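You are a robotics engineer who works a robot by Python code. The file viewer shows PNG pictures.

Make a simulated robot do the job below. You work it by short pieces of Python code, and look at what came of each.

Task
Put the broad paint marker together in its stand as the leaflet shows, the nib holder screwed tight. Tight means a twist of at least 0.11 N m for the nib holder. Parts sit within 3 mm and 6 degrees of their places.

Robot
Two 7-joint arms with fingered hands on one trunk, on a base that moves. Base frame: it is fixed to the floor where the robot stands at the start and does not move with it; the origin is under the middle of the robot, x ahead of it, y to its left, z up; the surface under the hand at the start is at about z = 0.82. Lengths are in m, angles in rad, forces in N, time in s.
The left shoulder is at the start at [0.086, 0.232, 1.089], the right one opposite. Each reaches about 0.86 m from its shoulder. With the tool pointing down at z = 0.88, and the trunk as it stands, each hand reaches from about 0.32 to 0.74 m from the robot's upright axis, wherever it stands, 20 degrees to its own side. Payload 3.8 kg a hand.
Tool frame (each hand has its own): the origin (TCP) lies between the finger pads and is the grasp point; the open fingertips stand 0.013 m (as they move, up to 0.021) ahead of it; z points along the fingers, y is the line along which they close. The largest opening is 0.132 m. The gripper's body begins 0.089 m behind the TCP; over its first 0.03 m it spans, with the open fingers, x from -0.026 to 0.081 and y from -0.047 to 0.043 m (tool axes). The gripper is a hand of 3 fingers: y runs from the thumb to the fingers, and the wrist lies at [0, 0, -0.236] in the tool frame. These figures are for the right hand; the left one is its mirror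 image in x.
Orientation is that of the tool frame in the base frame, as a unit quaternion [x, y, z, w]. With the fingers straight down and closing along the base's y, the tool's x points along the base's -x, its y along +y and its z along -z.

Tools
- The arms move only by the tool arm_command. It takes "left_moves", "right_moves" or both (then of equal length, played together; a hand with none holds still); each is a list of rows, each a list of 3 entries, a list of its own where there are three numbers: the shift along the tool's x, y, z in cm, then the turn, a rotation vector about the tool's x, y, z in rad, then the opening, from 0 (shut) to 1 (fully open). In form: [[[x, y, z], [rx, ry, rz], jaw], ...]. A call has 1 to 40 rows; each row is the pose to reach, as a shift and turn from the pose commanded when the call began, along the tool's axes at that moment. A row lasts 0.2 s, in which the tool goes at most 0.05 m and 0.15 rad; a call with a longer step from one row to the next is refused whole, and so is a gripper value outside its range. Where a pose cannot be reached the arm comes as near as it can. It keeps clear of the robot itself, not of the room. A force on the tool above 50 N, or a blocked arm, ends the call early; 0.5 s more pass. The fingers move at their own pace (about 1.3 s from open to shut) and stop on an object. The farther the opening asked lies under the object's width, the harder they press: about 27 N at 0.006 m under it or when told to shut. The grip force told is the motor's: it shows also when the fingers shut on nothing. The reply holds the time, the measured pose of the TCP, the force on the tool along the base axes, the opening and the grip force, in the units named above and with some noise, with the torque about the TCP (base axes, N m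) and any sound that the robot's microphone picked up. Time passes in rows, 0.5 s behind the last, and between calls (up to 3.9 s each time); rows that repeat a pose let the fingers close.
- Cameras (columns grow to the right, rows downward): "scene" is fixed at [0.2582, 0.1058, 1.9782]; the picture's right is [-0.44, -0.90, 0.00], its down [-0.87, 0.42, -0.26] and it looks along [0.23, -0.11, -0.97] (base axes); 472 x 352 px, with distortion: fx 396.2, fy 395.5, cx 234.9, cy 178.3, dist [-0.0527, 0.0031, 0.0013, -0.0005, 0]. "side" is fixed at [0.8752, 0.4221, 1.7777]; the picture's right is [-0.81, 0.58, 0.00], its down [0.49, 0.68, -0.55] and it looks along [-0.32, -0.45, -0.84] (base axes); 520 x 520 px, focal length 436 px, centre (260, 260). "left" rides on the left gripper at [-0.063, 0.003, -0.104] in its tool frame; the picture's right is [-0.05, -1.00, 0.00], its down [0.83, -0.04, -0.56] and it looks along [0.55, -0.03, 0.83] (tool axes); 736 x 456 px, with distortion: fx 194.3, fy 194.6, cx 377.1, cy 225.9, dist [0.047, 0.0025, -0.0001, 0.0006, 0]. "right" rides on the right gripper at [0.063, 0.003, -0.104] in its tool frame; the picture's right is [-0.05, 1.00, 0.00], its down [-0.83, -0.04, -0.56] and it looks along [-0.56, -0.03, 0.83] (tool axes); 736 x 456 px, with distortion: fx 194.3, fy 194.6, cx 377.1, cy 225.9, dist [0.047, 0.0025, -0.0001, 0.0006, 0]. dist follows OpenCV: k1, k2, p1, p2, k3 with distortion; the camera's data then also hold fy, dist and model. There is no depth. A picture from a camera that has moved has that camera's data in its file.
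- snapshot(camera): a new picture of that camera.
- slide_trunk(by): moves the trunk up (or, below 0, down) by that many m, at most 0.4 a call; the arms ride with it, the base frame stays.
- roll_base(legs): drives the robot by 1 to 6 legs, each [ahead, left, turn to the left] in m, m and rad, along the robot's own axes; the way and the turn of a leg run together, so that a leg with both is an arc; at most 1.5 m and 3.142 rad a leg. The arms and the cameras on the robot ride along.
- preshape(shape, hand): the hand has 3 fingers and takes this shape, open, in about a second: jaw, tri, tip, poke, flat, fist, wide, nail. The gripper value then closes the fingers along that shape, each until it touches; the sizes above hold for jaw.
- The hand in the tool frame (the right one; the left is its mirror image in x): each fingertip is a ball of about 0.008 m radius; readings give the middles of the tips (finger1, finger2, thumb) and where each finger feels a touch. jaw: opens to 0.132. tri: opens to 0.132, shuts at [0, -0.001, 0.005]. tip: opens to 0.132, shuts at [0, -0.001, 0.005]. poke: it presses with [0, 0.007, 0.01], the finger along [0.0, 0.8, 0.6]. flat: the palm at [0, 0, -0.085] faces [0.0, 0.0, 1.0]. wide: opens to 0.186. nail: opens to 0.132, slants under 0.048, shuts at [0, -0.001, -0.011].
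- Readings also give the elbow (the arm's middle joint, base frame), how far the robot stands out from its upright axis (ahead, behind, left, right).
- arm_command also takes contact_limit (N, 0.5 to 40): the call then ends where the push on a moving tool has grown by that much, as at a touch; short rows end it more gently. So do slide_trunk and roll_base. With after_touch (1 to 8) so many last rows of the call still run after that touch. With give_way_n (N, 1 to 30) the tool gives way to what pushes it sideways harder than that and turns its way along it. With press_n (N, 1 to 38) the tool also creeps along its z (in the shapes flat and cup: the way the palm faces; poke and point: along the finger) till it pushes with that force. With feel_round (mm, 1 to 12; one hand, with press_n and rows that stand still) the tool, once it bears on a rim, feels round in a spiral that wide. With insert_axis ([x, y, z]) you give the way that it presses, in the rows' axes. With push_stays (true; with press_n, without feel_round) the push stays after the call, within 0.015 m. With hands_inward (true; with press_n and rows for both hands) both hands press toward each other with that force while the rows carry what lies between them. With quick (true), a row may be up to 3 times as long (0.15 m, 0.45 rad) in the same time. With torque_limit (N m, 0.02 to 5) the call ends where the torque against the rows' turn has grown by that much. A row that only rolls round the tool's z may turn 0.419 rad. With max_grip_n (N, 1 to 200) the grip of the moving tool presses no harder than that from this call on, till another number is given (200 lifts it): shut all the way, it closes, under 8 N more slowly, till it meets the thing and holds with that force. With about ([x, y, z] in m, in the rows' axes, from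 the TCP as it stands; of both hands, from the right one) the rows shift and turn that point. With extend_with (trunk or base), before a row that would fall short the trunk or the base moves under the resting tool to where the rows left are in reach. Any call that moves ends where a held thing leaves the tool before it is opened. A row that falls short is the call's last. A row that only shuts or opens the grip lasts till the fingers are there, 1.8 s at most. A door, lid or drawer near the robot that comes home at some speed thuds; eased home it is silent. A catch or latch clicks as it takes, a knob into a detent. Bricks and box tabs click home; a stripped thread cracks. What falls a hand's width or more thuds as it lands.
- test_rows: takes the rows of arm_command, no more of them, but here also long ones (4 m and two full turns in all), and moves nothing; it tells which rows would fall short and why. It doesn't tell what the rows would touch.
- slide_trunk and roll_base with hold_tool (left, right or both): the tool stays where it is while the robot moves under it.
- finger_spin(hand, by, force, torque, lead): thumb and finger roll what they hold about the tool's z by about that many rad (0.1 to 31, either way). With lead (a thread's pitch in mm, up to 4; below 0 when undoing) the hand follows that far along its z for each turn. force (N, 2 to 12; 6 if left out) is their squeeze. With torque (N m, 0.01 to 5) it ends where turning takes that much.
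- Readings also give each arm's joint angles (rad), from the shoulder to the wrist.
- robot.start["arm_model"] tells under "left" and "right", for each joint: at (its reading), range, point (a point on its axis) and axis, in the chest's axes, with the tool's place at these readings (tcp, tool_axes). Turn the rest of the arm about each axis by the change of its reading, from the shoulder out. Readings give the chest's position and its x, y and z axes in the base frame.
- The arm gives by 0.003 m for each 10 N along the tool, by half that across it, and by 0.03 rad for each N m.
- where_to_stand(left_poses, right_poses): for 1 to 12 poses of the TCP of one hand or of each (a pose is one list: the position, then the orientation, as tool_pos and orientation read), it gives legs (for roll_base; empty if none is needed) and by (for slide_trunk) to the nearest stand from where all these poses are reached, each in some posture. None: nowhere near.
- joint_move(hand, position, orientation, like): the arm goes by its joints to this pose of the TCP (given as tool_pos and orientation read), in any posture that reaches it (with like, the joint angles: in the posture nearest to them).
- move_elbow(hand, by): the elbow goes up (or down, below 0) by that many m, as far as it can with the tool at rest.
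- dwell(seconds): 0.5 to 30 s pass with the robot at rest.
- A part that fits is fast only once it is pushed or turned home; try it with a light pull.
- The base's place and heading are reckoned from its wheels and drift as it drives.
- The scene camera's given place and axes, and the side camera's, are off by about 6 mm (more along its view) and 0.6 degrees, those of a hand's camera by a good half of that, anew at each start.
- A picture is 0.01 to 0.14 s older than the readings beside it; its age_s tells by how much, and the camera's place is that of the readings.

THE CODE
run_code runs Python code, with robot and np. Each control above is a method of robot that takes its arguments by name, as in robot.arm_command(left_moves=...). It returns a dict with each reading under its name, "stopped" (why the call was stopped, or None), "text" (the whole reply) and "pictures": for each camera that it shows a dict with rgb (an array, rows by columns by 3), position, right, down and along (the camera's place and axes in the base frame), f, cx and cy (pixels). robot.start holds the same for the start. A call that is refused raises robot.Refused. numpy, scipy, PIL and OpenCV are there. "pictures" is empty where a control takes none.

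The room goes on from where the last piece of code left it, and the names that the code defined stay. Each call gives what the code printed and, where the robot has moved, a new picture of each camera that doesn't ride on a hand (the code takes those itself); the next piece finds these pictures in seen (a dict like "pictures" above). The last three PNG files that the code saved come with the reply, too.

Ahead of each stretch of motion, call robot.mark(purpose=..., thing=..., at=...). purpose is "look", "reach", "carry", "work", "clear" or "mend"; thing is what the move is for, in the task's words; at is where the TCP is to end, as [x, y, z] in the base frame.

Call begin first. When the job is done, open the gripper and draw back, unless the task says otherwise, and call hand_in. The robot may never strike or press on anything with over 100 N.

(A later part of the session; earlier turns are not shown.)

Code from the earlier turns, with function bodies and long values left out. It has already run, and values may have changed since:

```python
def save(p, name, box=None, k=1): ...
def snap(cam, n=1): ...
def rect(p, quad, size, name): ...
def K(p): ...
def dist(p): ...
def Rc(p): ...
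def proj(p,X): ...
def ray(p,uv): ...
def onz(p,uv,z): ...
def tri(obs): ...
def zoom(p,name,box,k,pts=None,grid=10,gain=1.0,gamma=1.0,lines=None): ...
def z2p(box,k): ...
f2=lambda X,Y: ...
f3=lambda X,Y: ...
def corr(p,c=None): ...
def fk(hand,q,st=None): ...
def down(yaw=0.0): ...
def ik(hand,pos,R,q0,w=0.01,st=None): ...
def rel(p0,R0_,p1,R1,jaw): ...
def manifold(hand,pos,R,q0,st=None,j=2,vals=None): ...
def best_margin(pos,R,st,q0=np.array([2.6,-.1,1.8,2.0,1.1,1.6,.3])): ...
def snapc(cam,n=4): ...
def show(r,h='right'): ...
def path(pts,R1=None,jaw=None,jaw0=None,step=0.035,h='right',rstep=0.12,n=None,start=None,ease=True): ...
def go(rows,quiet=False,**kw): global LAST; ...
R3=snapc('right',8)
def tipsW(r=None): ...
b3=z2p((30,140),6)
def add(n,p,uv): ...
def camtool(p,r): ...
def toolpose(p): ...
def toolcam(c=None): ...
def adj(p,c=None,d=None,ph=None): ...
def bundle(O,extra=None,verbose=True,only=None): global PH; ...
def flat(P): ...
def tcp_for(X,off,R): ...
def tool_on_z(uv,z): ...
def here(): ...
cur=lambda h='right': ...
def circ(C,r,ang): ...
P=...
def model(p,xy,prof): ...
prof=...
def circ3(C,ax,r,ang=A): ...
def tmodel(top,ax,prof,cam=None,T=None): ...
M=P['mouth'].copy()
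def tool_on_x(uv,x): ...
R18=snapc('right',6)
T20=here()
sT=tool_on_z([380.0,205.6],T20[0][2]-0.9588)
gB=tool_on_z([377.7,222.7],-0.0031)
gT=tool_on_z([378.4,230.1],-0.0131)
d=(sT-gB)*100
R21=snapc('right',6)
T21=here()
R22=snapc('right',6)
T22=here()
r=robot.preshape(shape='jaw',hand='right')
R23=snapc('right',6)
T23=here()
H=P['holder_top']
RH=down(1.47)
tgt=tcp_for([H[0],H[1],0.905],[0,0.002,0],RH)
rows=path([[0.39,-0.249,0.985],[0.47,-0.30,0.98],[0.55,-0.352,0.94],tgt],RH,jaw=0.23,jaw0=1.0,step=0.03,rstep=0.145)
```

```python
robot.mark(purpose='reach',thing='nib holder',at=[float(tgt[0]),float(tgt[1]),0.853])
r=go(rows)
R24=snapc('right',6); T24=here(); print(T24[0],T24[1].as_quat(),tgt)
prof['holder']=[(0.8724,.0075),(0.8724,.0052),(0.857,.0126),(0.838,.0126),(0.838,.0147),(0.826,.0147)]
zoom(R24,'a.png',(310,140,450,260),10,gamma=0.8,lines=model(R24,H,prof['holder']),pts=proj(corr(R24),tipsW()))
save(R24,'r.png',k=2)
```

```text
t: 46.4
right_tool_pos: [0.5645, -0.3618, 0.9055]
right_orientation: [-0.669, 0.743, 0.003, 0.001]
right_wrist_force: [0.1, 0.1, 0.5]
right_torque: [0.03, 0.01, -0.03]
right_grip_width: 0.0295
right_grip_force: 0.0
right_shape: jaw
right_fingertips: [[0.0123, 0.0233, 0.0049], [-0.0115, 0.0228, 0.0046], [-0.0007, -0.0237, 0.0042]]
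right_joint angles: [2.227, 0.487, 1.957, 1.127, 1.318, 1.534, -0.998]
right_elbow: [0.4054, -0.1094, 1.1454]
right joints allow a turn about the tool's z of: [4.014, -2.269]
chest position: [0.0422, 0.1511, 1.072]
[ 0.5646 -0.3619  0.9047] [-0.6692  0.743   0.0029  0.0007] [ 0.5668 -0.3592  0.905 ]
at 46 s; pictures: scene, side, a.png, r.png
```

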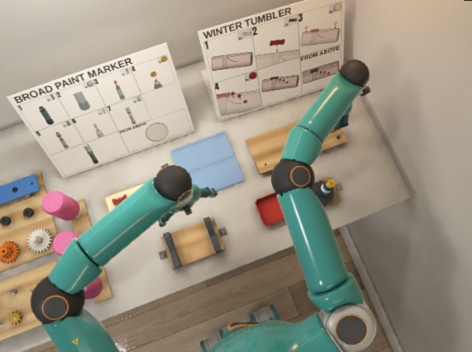

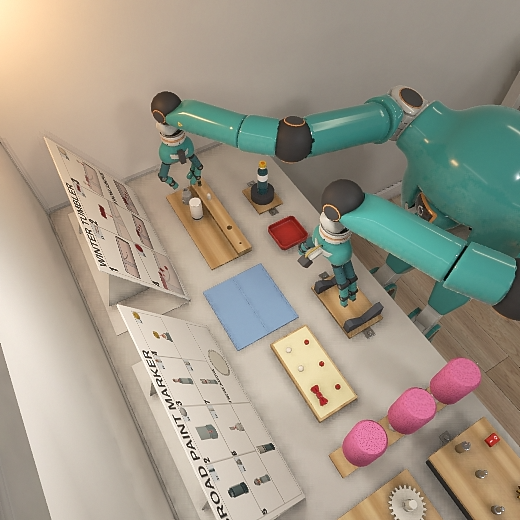

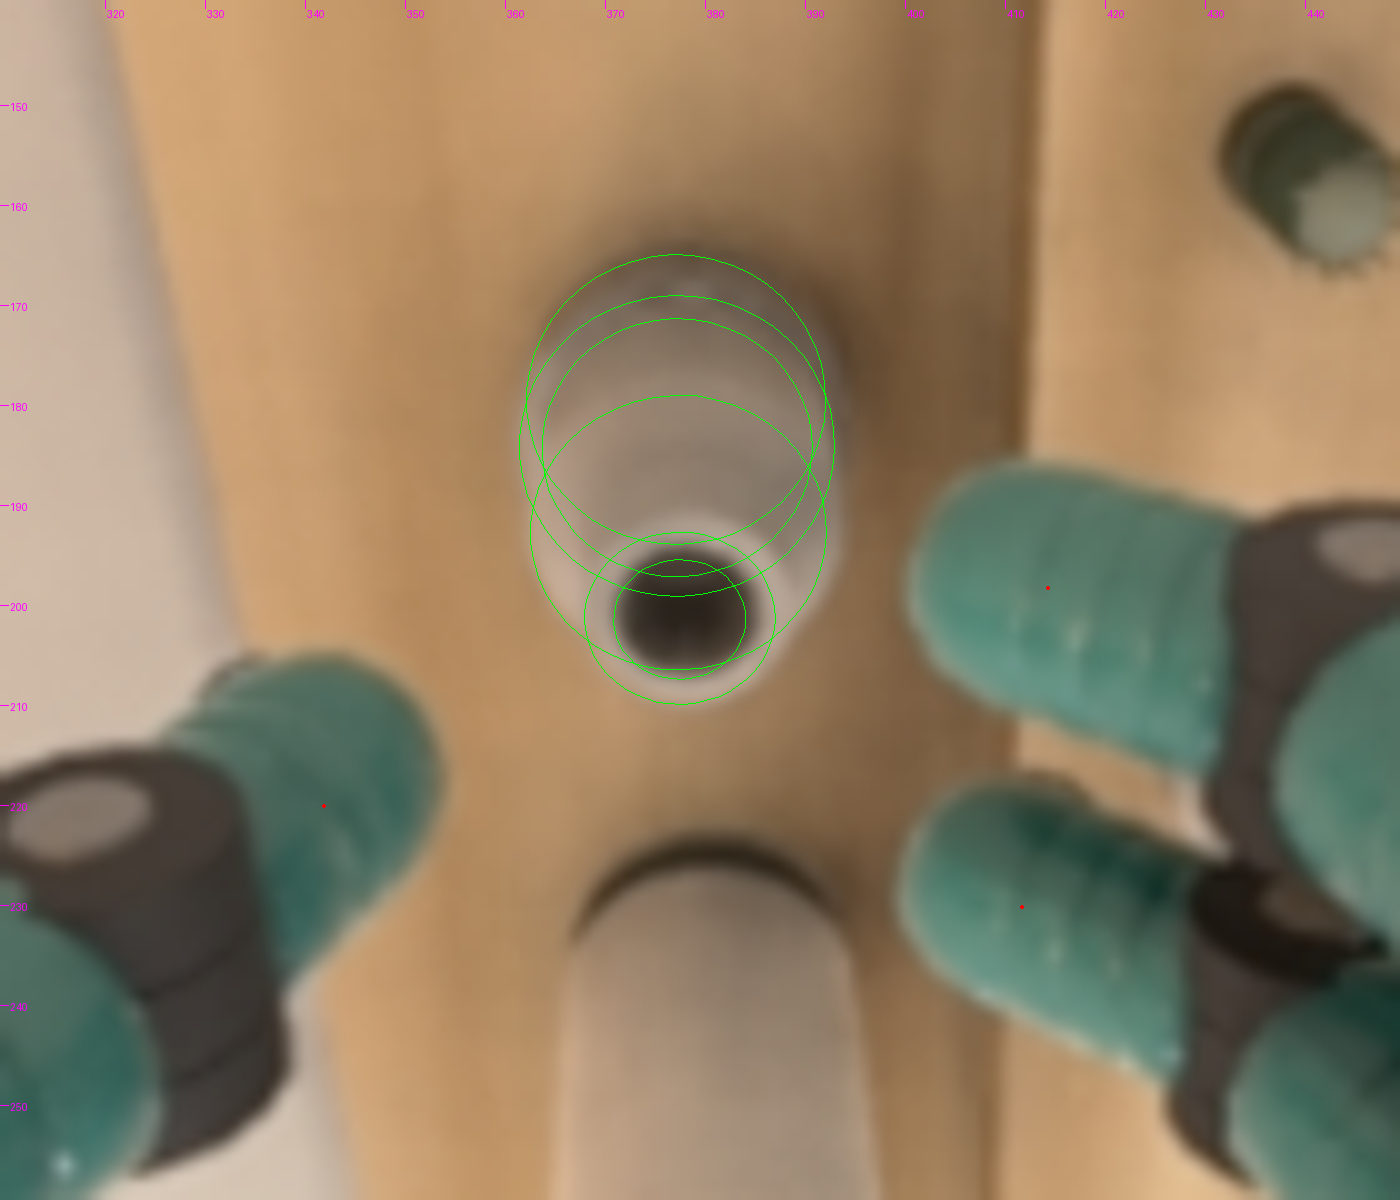

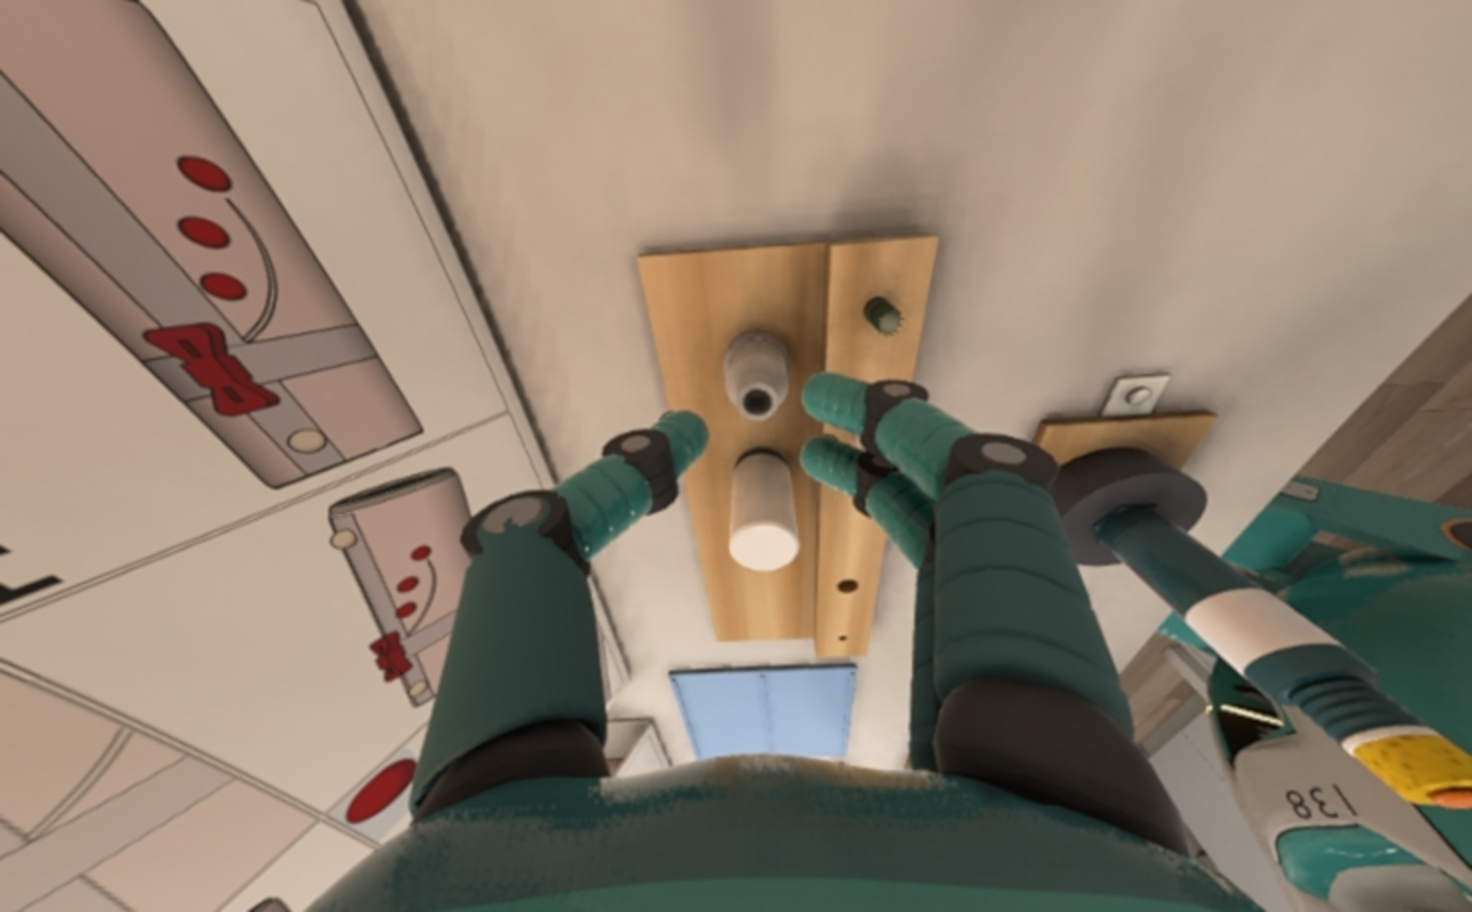

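```python
dn,_=tri([(adj(R24),[444,160.5]),(adj(R3),b3(192,403)),(adj(R18),f2(272,482))]); print(dn,_)
for n,X in (('dark',dn),('white',P['nib_top']),('cap',P['cap_top']),('holder',H)): print(n,T24[1].inv().apply(X-T24[0]),X[2])
for n,uv,x in (('th distal',(317.5,221),0.010),('f1 distal',(448,194.5),0.021),('f1 mid',(501,225.5),0.024)):
    print(n,tool_on_x(uv,x),tool_on_x(uv,x-0.002))
bp=[(0.9588,.0046),(0.958,.0097),(0.9478,.0097),(M[2],.0097),(0.932,.0098),(0.932,.0135)]
zoom(R24,'a.png',(600,300,736,420),10,gamma=0.7,lines=model(R24,M,bp))
zoom(R24,'b.png',(600,300,736,420),10,gamma=0.6)
```

```text
[ 0.5111 -0.3787  0.8603] [array([-0.1, -0. ]), array([-2. ,  0.4]), array([ 2.3, -0.9])]
dark [0.0225 0.0513 0.0445] 0.8602781021651622
white [-0.0389  0.0508  0.0442] 0.8608547343125301
cap [-0.0691  0.      0.017 ] 0.8880829360627953
holder [-0.0028 -0.      0.0323] 0.8724376632505848
th distal [ 0.01   -0.0327 -0.015 ] [ 0.008  -0.034  -0.0117]
f1 distal [ 0.021   0.0379 -0.0124] [ 0.019   0.0395 -0.0082]
f1 mid [ 0.024   0.0458 -0.0469] [ 0.022   0.0479 -0.044 ]
at 46 s; pictures: a.png, b.png
```

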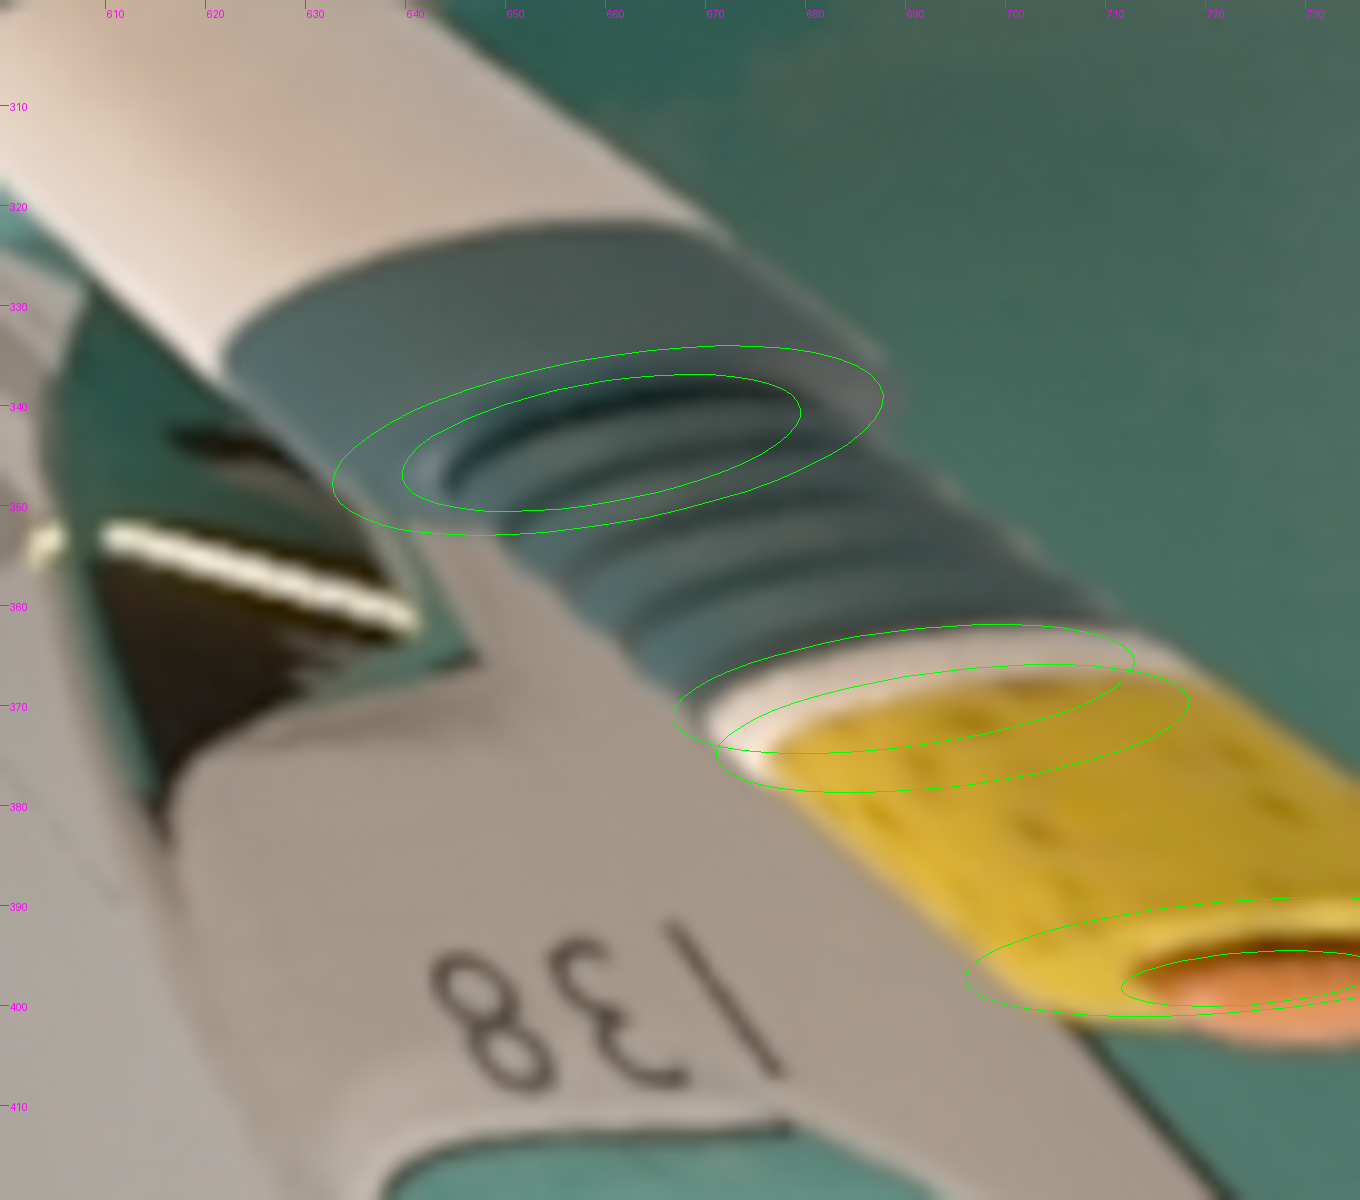

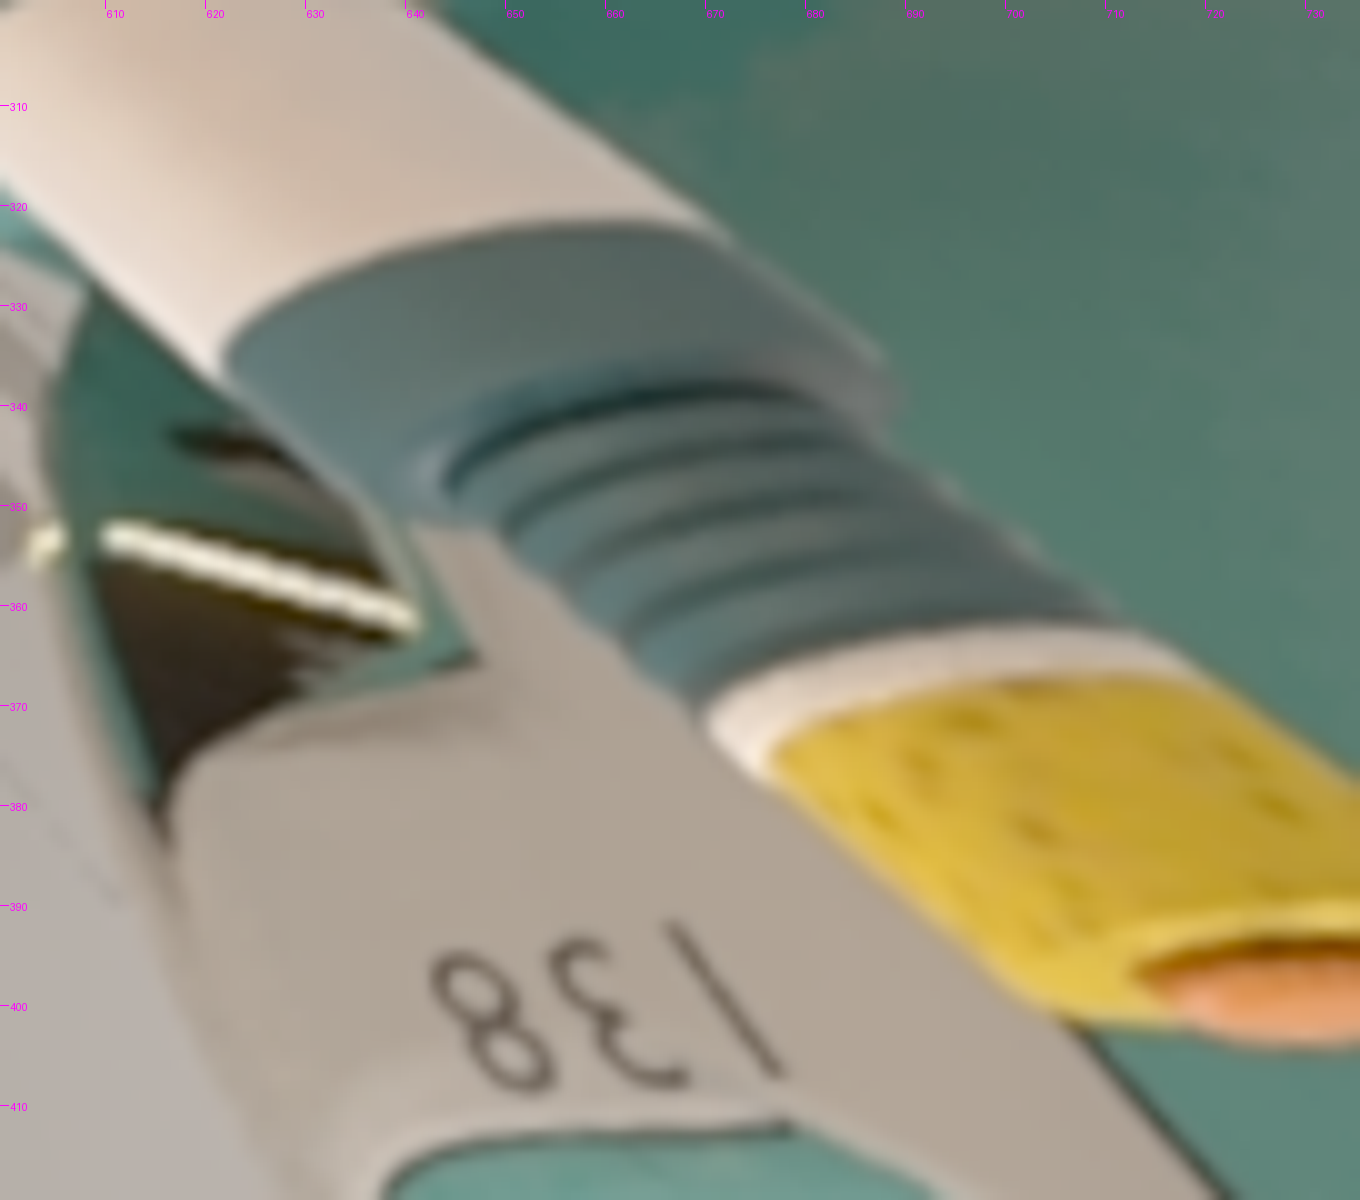

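```python
hT=tool_on_z([378.1,200.6],T24[0][2]-0.8724); print(hT)
Hw=T24[0]+T24[1].apply(hT); RH=down(1.37)
tgt=tcp_for([Hw[0],Hw[1],0.8535],[0,0.002,0],RH)
rows=path([[tgt[0],tgt[1],0.885],tgt],RH,jaw=0.23,step=0.015)
r=go(rows)
R25=snapc('right',6); T25=here(); print(T25[0],T25[1].as_quat(),tgt)
zoom(R25,'a.png',(310,160,470,280),9,gamma=0.8,lines=tmodel([0,0.002,T25[0][2]-0.8724],[0,0,1],[(0.8724-z,r_) for z,r_ in prof['holder']]))
```

```text
[-0.0025  0.0006  0.0323]
t: 47.8
right_tool_pos: [0.5638, -0.3575, 0.8553]
right_orientation: [-0.636, 0.772, -0.001, 0.0]
right_wrist_force: [0.0, 0.2, 0.1]
right_torque: [-0.05, -0.01, -0.01]
right_grip_width: 0.0295
right_grip_force: 0.1
right_shape: jaw
right_fingertips: [[0.0123, 0.0233, 0.0049], [-0.0115, 0.0228, 0.0046], [-0.0007, -0.0237, 0.0042]]
right_joint angles: [2.155, 0.443, 2.002, 1.176, 1.381, 1.456, -0.932]
right_elbow: [0.4121, -0.1029, 1.1205]
right joints allow a turn about the tool's z of: [3.84, -2.094]
chest position: [0.0422, 0.1511, 1.072]
[ 0.5641 -0.3576  0.8548] [-0.6356  0.7721 -0.0012 -0.0003] [ 0.5662 -0.3596  0.8535]
at 48 s; pictures: scene, side, a.png
```

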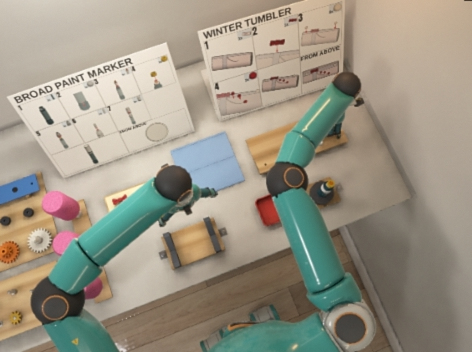

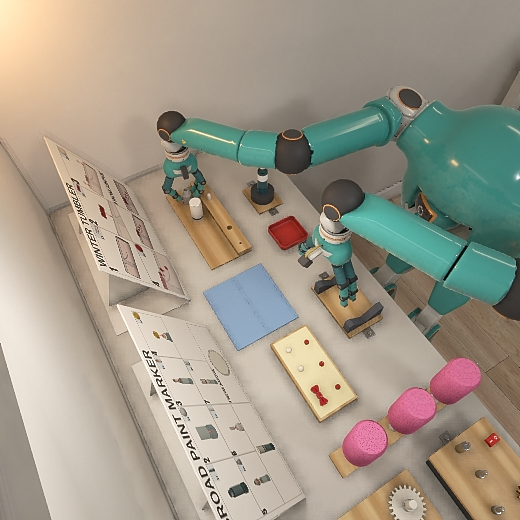

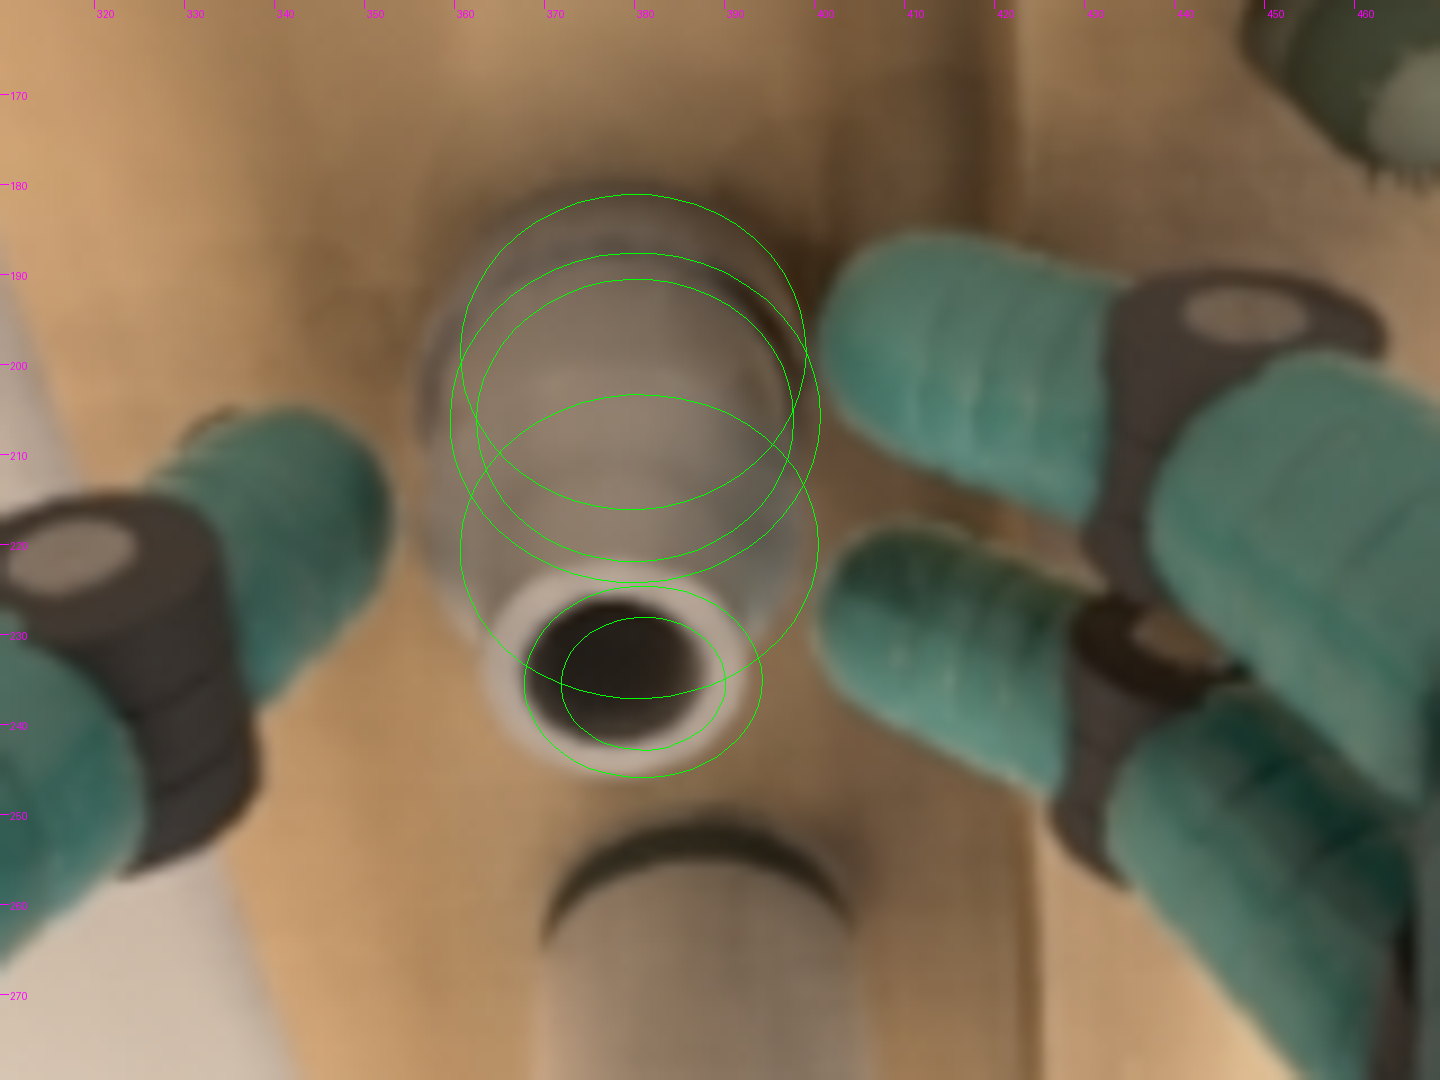

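```python
hT=tool_on_z([377.8,234.2],T25[0][2]-0.8724); print(hT)
d=[hT[0]*100,(hT[1]-0.0012)*100,0.2]
r=go([[d,[0,0,0],0.23],[d,[0,0,0],0.0]],max_grip_n=7)
R26=snapc('right',6); T26=here(); print(T26[0],T26[1].as_quat())
hp=[(0,.0081),(0,.0055),(0.0154,.0134),(0.0344,.0134),(0.0344,.0153),(0.0464,.0153)]
zoom(R26,'a.png',(330,165,430,265),13,gamma=0.8,lines=tmodel([0,0.0012,T26[0][2]-0.8724],[0,0,1],hp))
```

```text
[ 0.0011  0.0003 -0.0176]
t: 49.1
right_tool_pos: [0.5666, -0.3584, 0.8533]
right_orientation: [-0.637, 0.771, -0.002, 0.0]
right_wrist_force: [0.4, 0.1, 0.3]
right_torque: [0.01, 0.01, -0.01]
right_grip_width: 0.018
right_grip_force: 7.5
right_shape: jaw
right_fingertips: [[0.0118, 0.0179, 0.005], [-0.012, 0.0166, 0.0047], [0.0, -0.0174, 0.0039]]
right_touch: [[0.0078, 0.0125, 0.0051], [-0.0075, 0.0118, 0.0049], [0.0004, -0.0112, 0.0038]]
right_joint angles: [2.15, 0.449, 2.004, 1.164, 1.384, 1.454, -0.927]
right_elbow: [0.4141, -0.1043, 1.115]
right joints allow a turn about the tool's z of: [3.84, -2.094]
chest position: [0.0422, 0.1511, 1.072]
[ 0.5672 -0.359   0.8533] [-0.6363  0.7714 -0.0022 -0.0003]
at 49 s; pictures: scene, side, a.png
```

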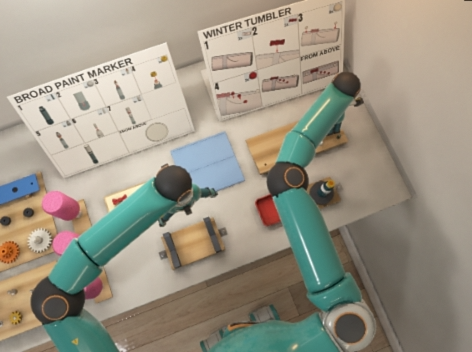

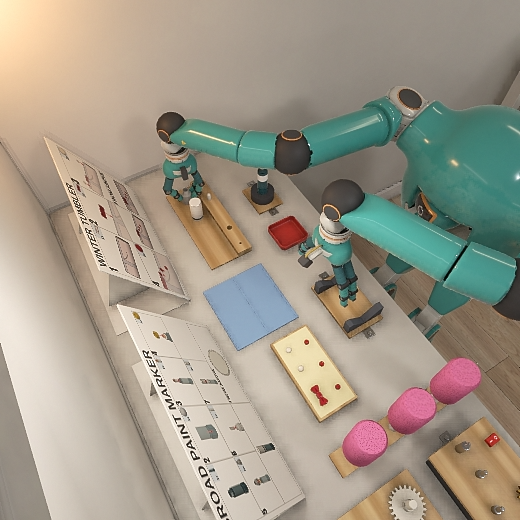

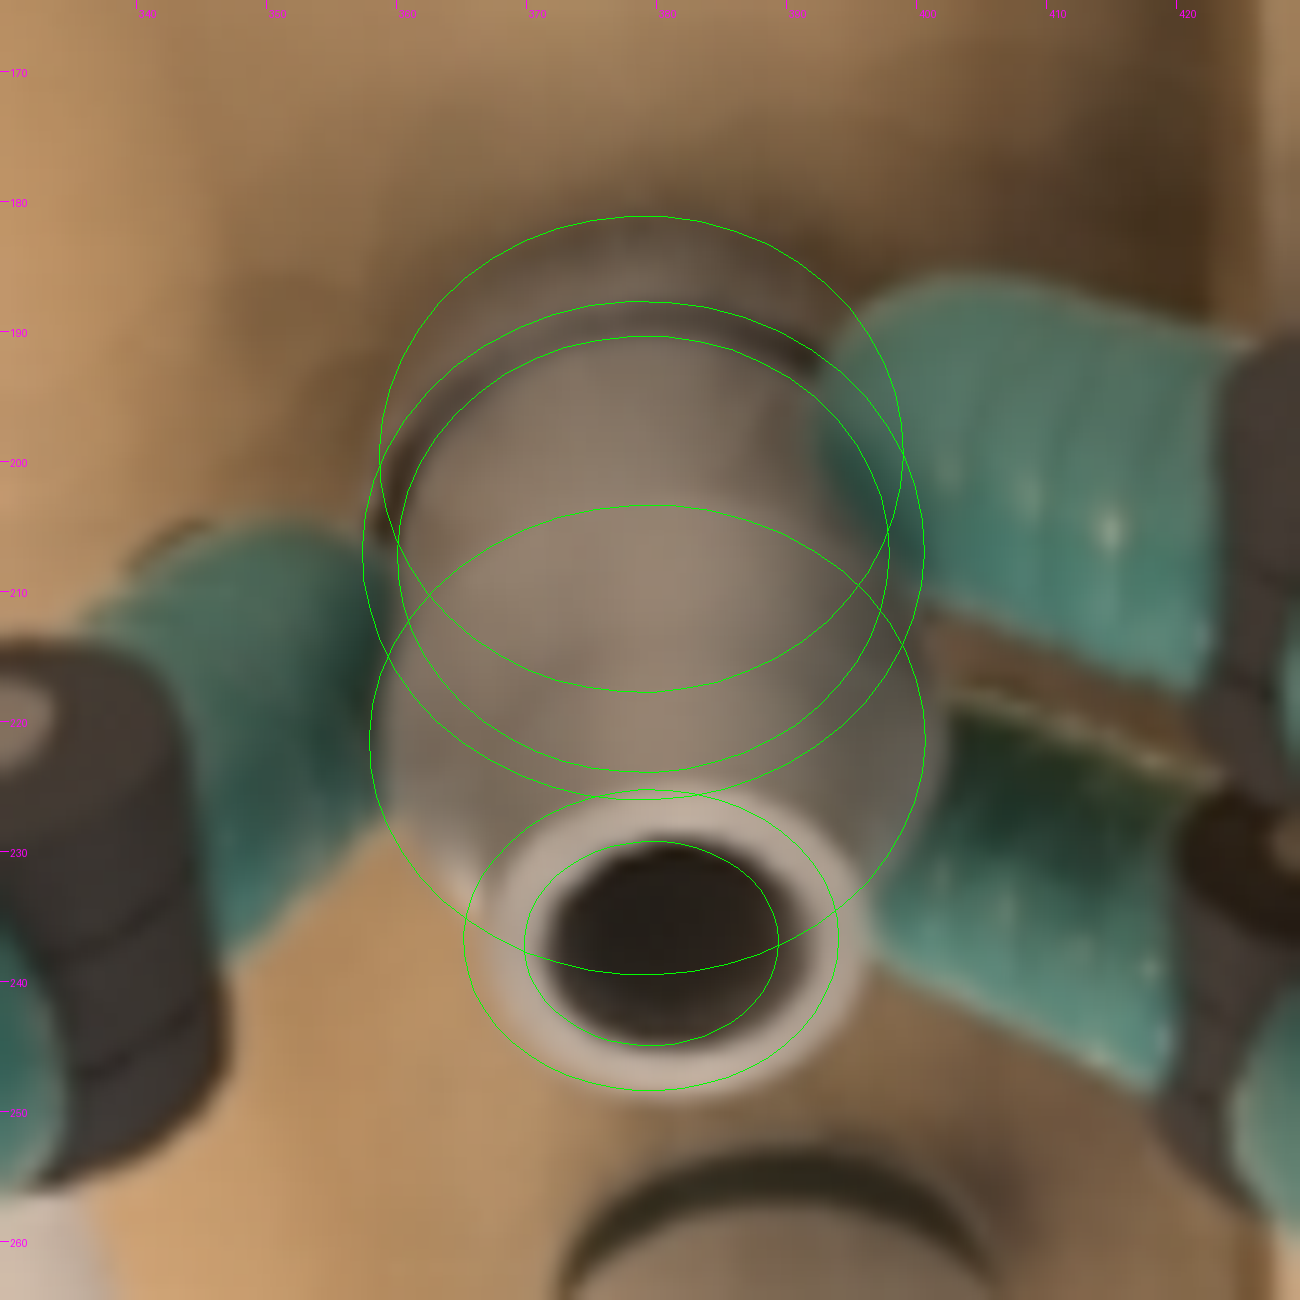

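```python
RS=down(2.92)
robot.mark(purpose='carry',thing='nib holder',at=[0.383,-0.244,0.968])
r=go([[[0,0,-z],[0,0,0],0.0] for z in (0.4,1.2,2.4,4.0)],quiet=True)
R27=snapc('right',4); T27=here(); print(T27[0],r['right_touch'])
zoom(R27,'b.png',(330,165,430,265),10,gamma=0.8,lines=tmodel([0,0.0021,-0.0191],[0,0,1],hp))
tgt=tcp_for([0.383,-0.2452,1.003],[0,0.002,0],RS)
rows=path([[0.545,-0.345,0.945],[0.47,-0.298,1.008],[0.40,-0.255,1.015],tgt],RS,jaw=0.0,step=0.03,rstep=0.14)
print(len(rows),robot.test_rows(right_moves=rows)['text'])
r=go(rows)
R28=snapc('right',6); T28=here(); print(T28[0],T28[1].as_quat(),tgt)
zoom(R28,'a.png',(330,145,430,265),11,gamma=0.7,lines=tmodel([0,0.0021,-0.0191],[0,0,1],hp)+model(R28,M,bp))
zoom(R28,'c.png',(330,145,430,265),11,gamma=0.7)
```

```text
[ 0.5682 -0.359   0.8929] [[0.0085, 0.0125, 0.0049], [-0.0078, 0.0116, 0.0049], [-0.0001, -0.0112, 0.0042]]
14 every row is in reach
right fingertips at the last pose, as now bent (base frame): [[0.392, -0.262, 0.997], [0.368, -0.257, 0.997], [0.388, -0.225, 0.998]]
t: 53.4
right_tool_pos: [0.3836, -0.2433, 1.0029]
right_orientation: [0.994, -0.111, -0.002, -0.002]
right_wrist_force: [0.0, 0.1, 0.5]
right_torque: [0.02, -0.02, -0.01]
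right_grip_width: 0.0179
right_grip_force: 7.4
right_shape: jaw
right_fingertips: [[0.012, 0.0175, 0.0045], [-0.012, 0.0166, 0.0047], [0.0, -0.0174, 0.0039]]
right_touch: [[0.0089, 0.0121, 0.0049], [-0.0079, 0.0127, 0.0055], [-0.0002, -0.011, 0.0036]]
right_joint angles: [2.775, 0.098, 1.963, 2.058, 0.986, 1.377, -2.777]
right_elbow: [0.3159, 0.046, 1.2806]
right joints allow a turn about the tool's z of: [5.934, -0.349]
chest position: [0.0419, 0.1513, 1.0746]
[ 0.3843 -0.2434  1.0022] [ 0.9938 -0.1109 -0.0017 -0.0019] [ 0.3834 -0.2432  1.003 ]
at 53 s; pictures: scene, side, b.png, a.png, c.png
```

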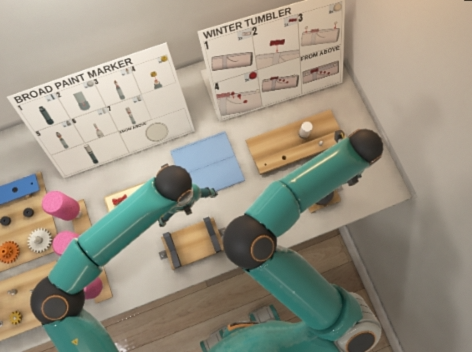

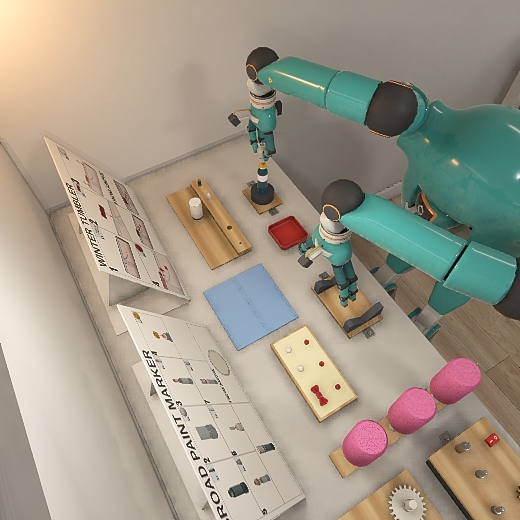

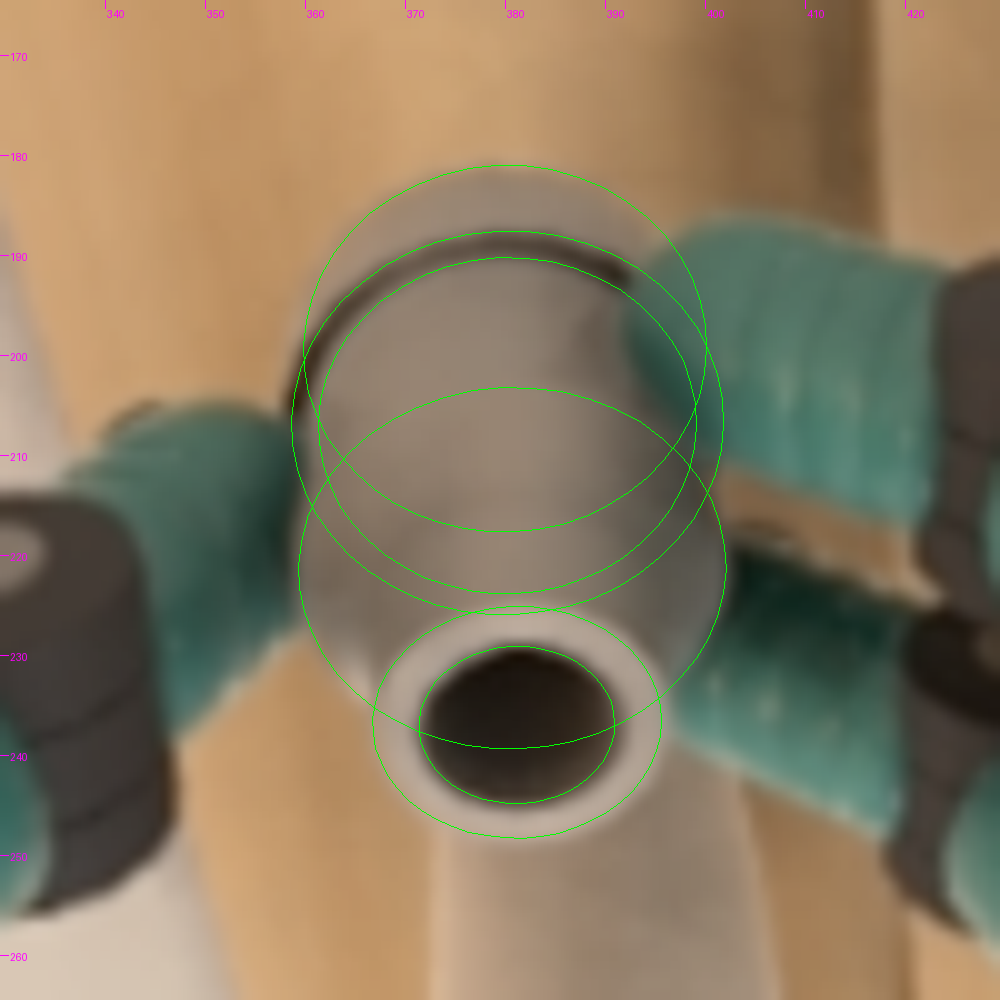

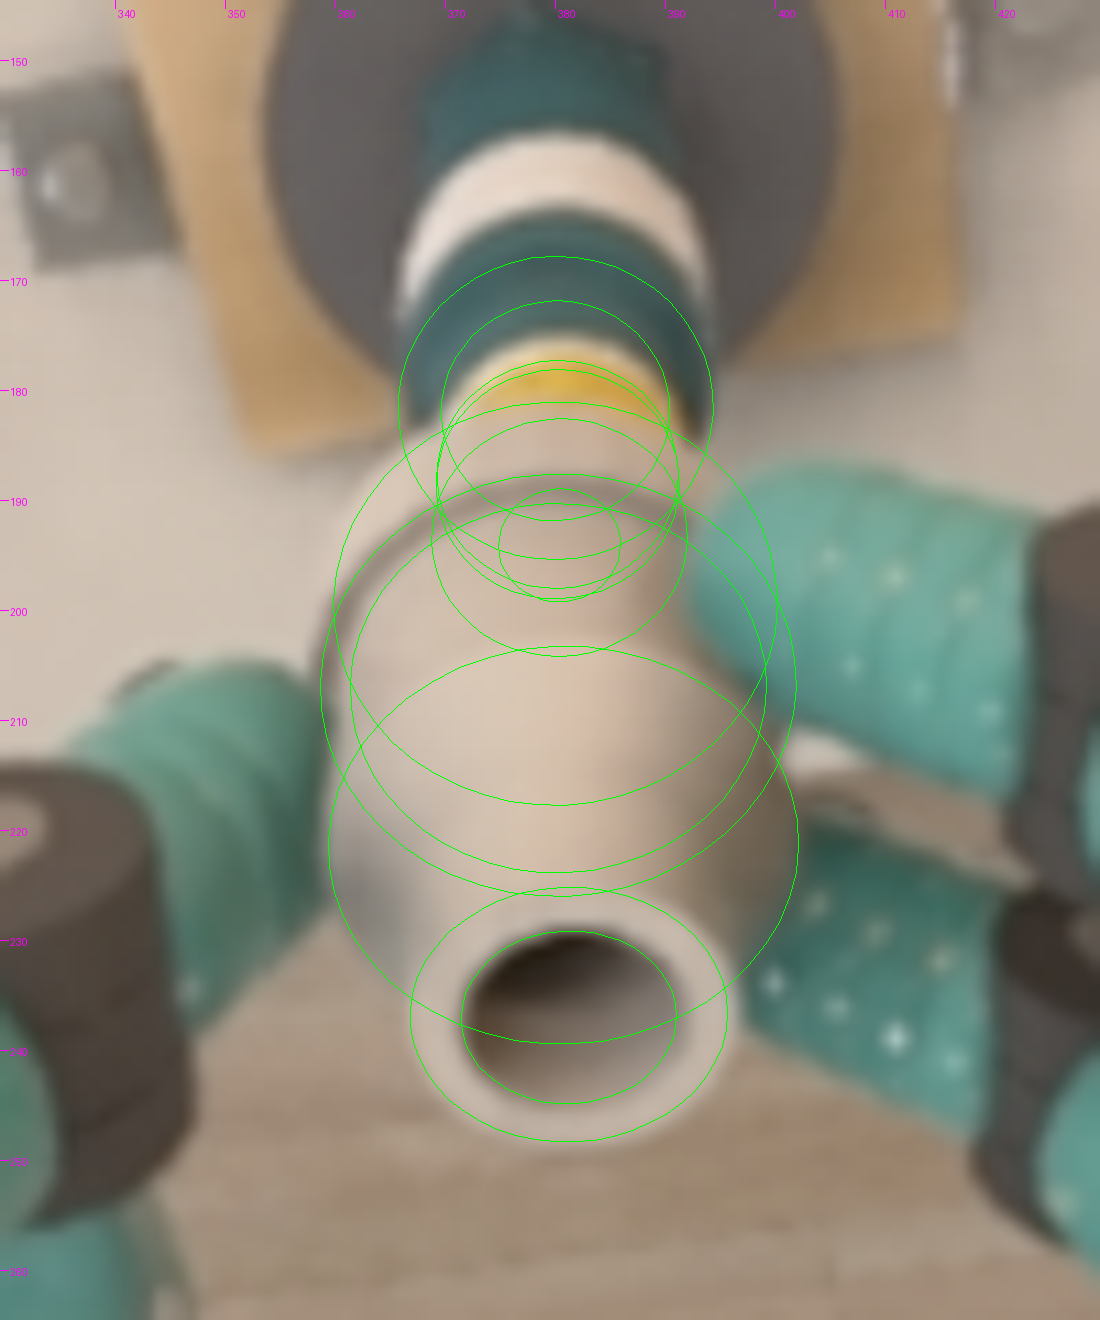

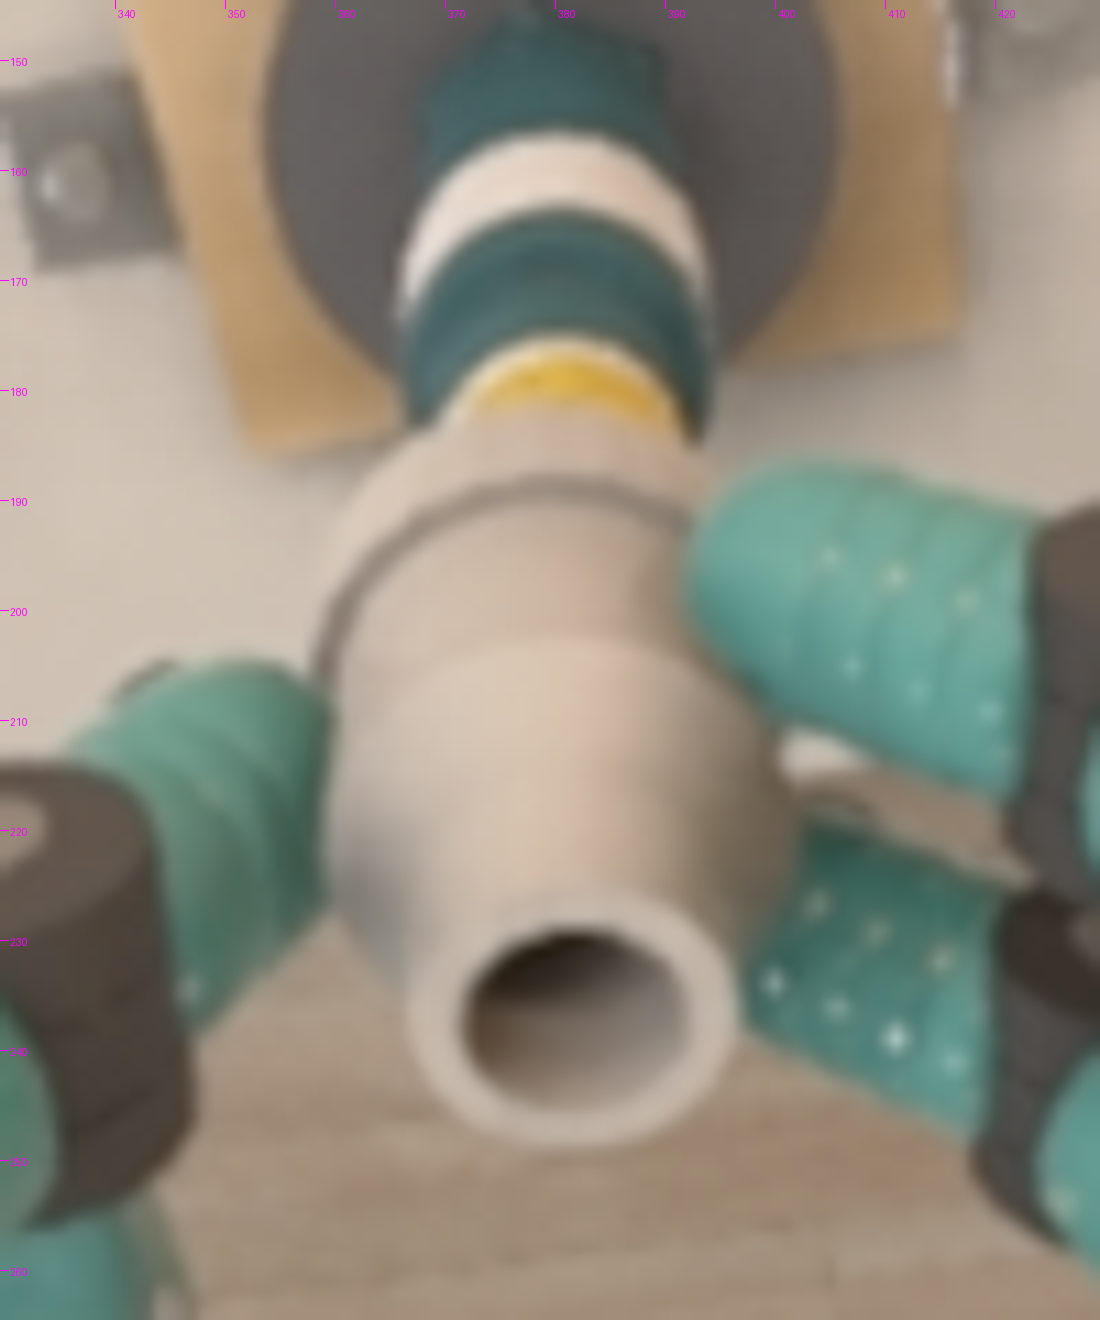

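```python
c0=proj(adj(R28),M); fT=tool_on_z(c0+[0.4,-1.9],T28[0][2]-M[2]); hB=np.array([0.0001,0.0015,0.0273]); print(c0,fT, T28[0]+T28[1].apply(fT))
dx,dy=(fT-hB)[:2]*100
r=go([[[dx,dy,z],[0,0,0],0.0] for z in (0.4,0.9,1.3,1.6,1.9,2.3,2.7,3.0,3.3,3.6,3.9,4.2)],contact_limit=2.5)
R29=snapc('right',6); T29=here(); print(T29[0],T29[1].as_quat(),'bottom z',T29[0][2]-0.0273)
zoom(R29,'c.png',(330,145,430,265),11,gamma=0.7)
```

```text
[380.1792 187.9738] [-0.0003  0.003   0.0563] [ 0.3832 -0.2461  0.9458]
t: 56.2
right_tool_pos: [0.3832, -0.2439, 0.9675]
right_orientation: [0.994, -0.112, 0.001, 0.0]
right_wrist_force: [0.4, 0.0, 0.0]
right_torque: [-0.04, -0.01, 0.03]
right_grip_width: 0.0181
right_grip_force: 6.8
right_shape: jaw
right_fingertips: [[0.012, 0.0175, 0.0045], [-0.012, 0.0166, 0.0047], [0.0, -0.0174, 0.0039]]
right_touch: [[0.0087, 0.012, 0.0048], [-0.009, 0.0121, 0.0049], [-0.0004, -0.0104, 0.0047]]
right_joint angles: [2.728, 0.099, 2.018, 2.114, 1.07, 1.306, -2.822]
right_elbow: [0.3302, 0.0447, 1.2679]
right joints allow a turn about the tool's z of: [5.934, -0.349]
chest position: [0.0418, 0.1514, 1.0746]
stopped in row 12 (right hand): the force on the tool changed by as much as was asked; the commanded pose now lies on the row's line, as far along as the tool got
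STOPPED stopped in row 12 (right hand): the force on the tool changed by as much as was asked; the commanded pose now lies on the row's line, as far along as the tool got
[ 0.3829 -0.2441  0.9678] [ 0.9937 -0.1124  0.0013 -0.0006] bottom z 0.9405073957510045
at 56 s; pictures: scene, side, c.png
```

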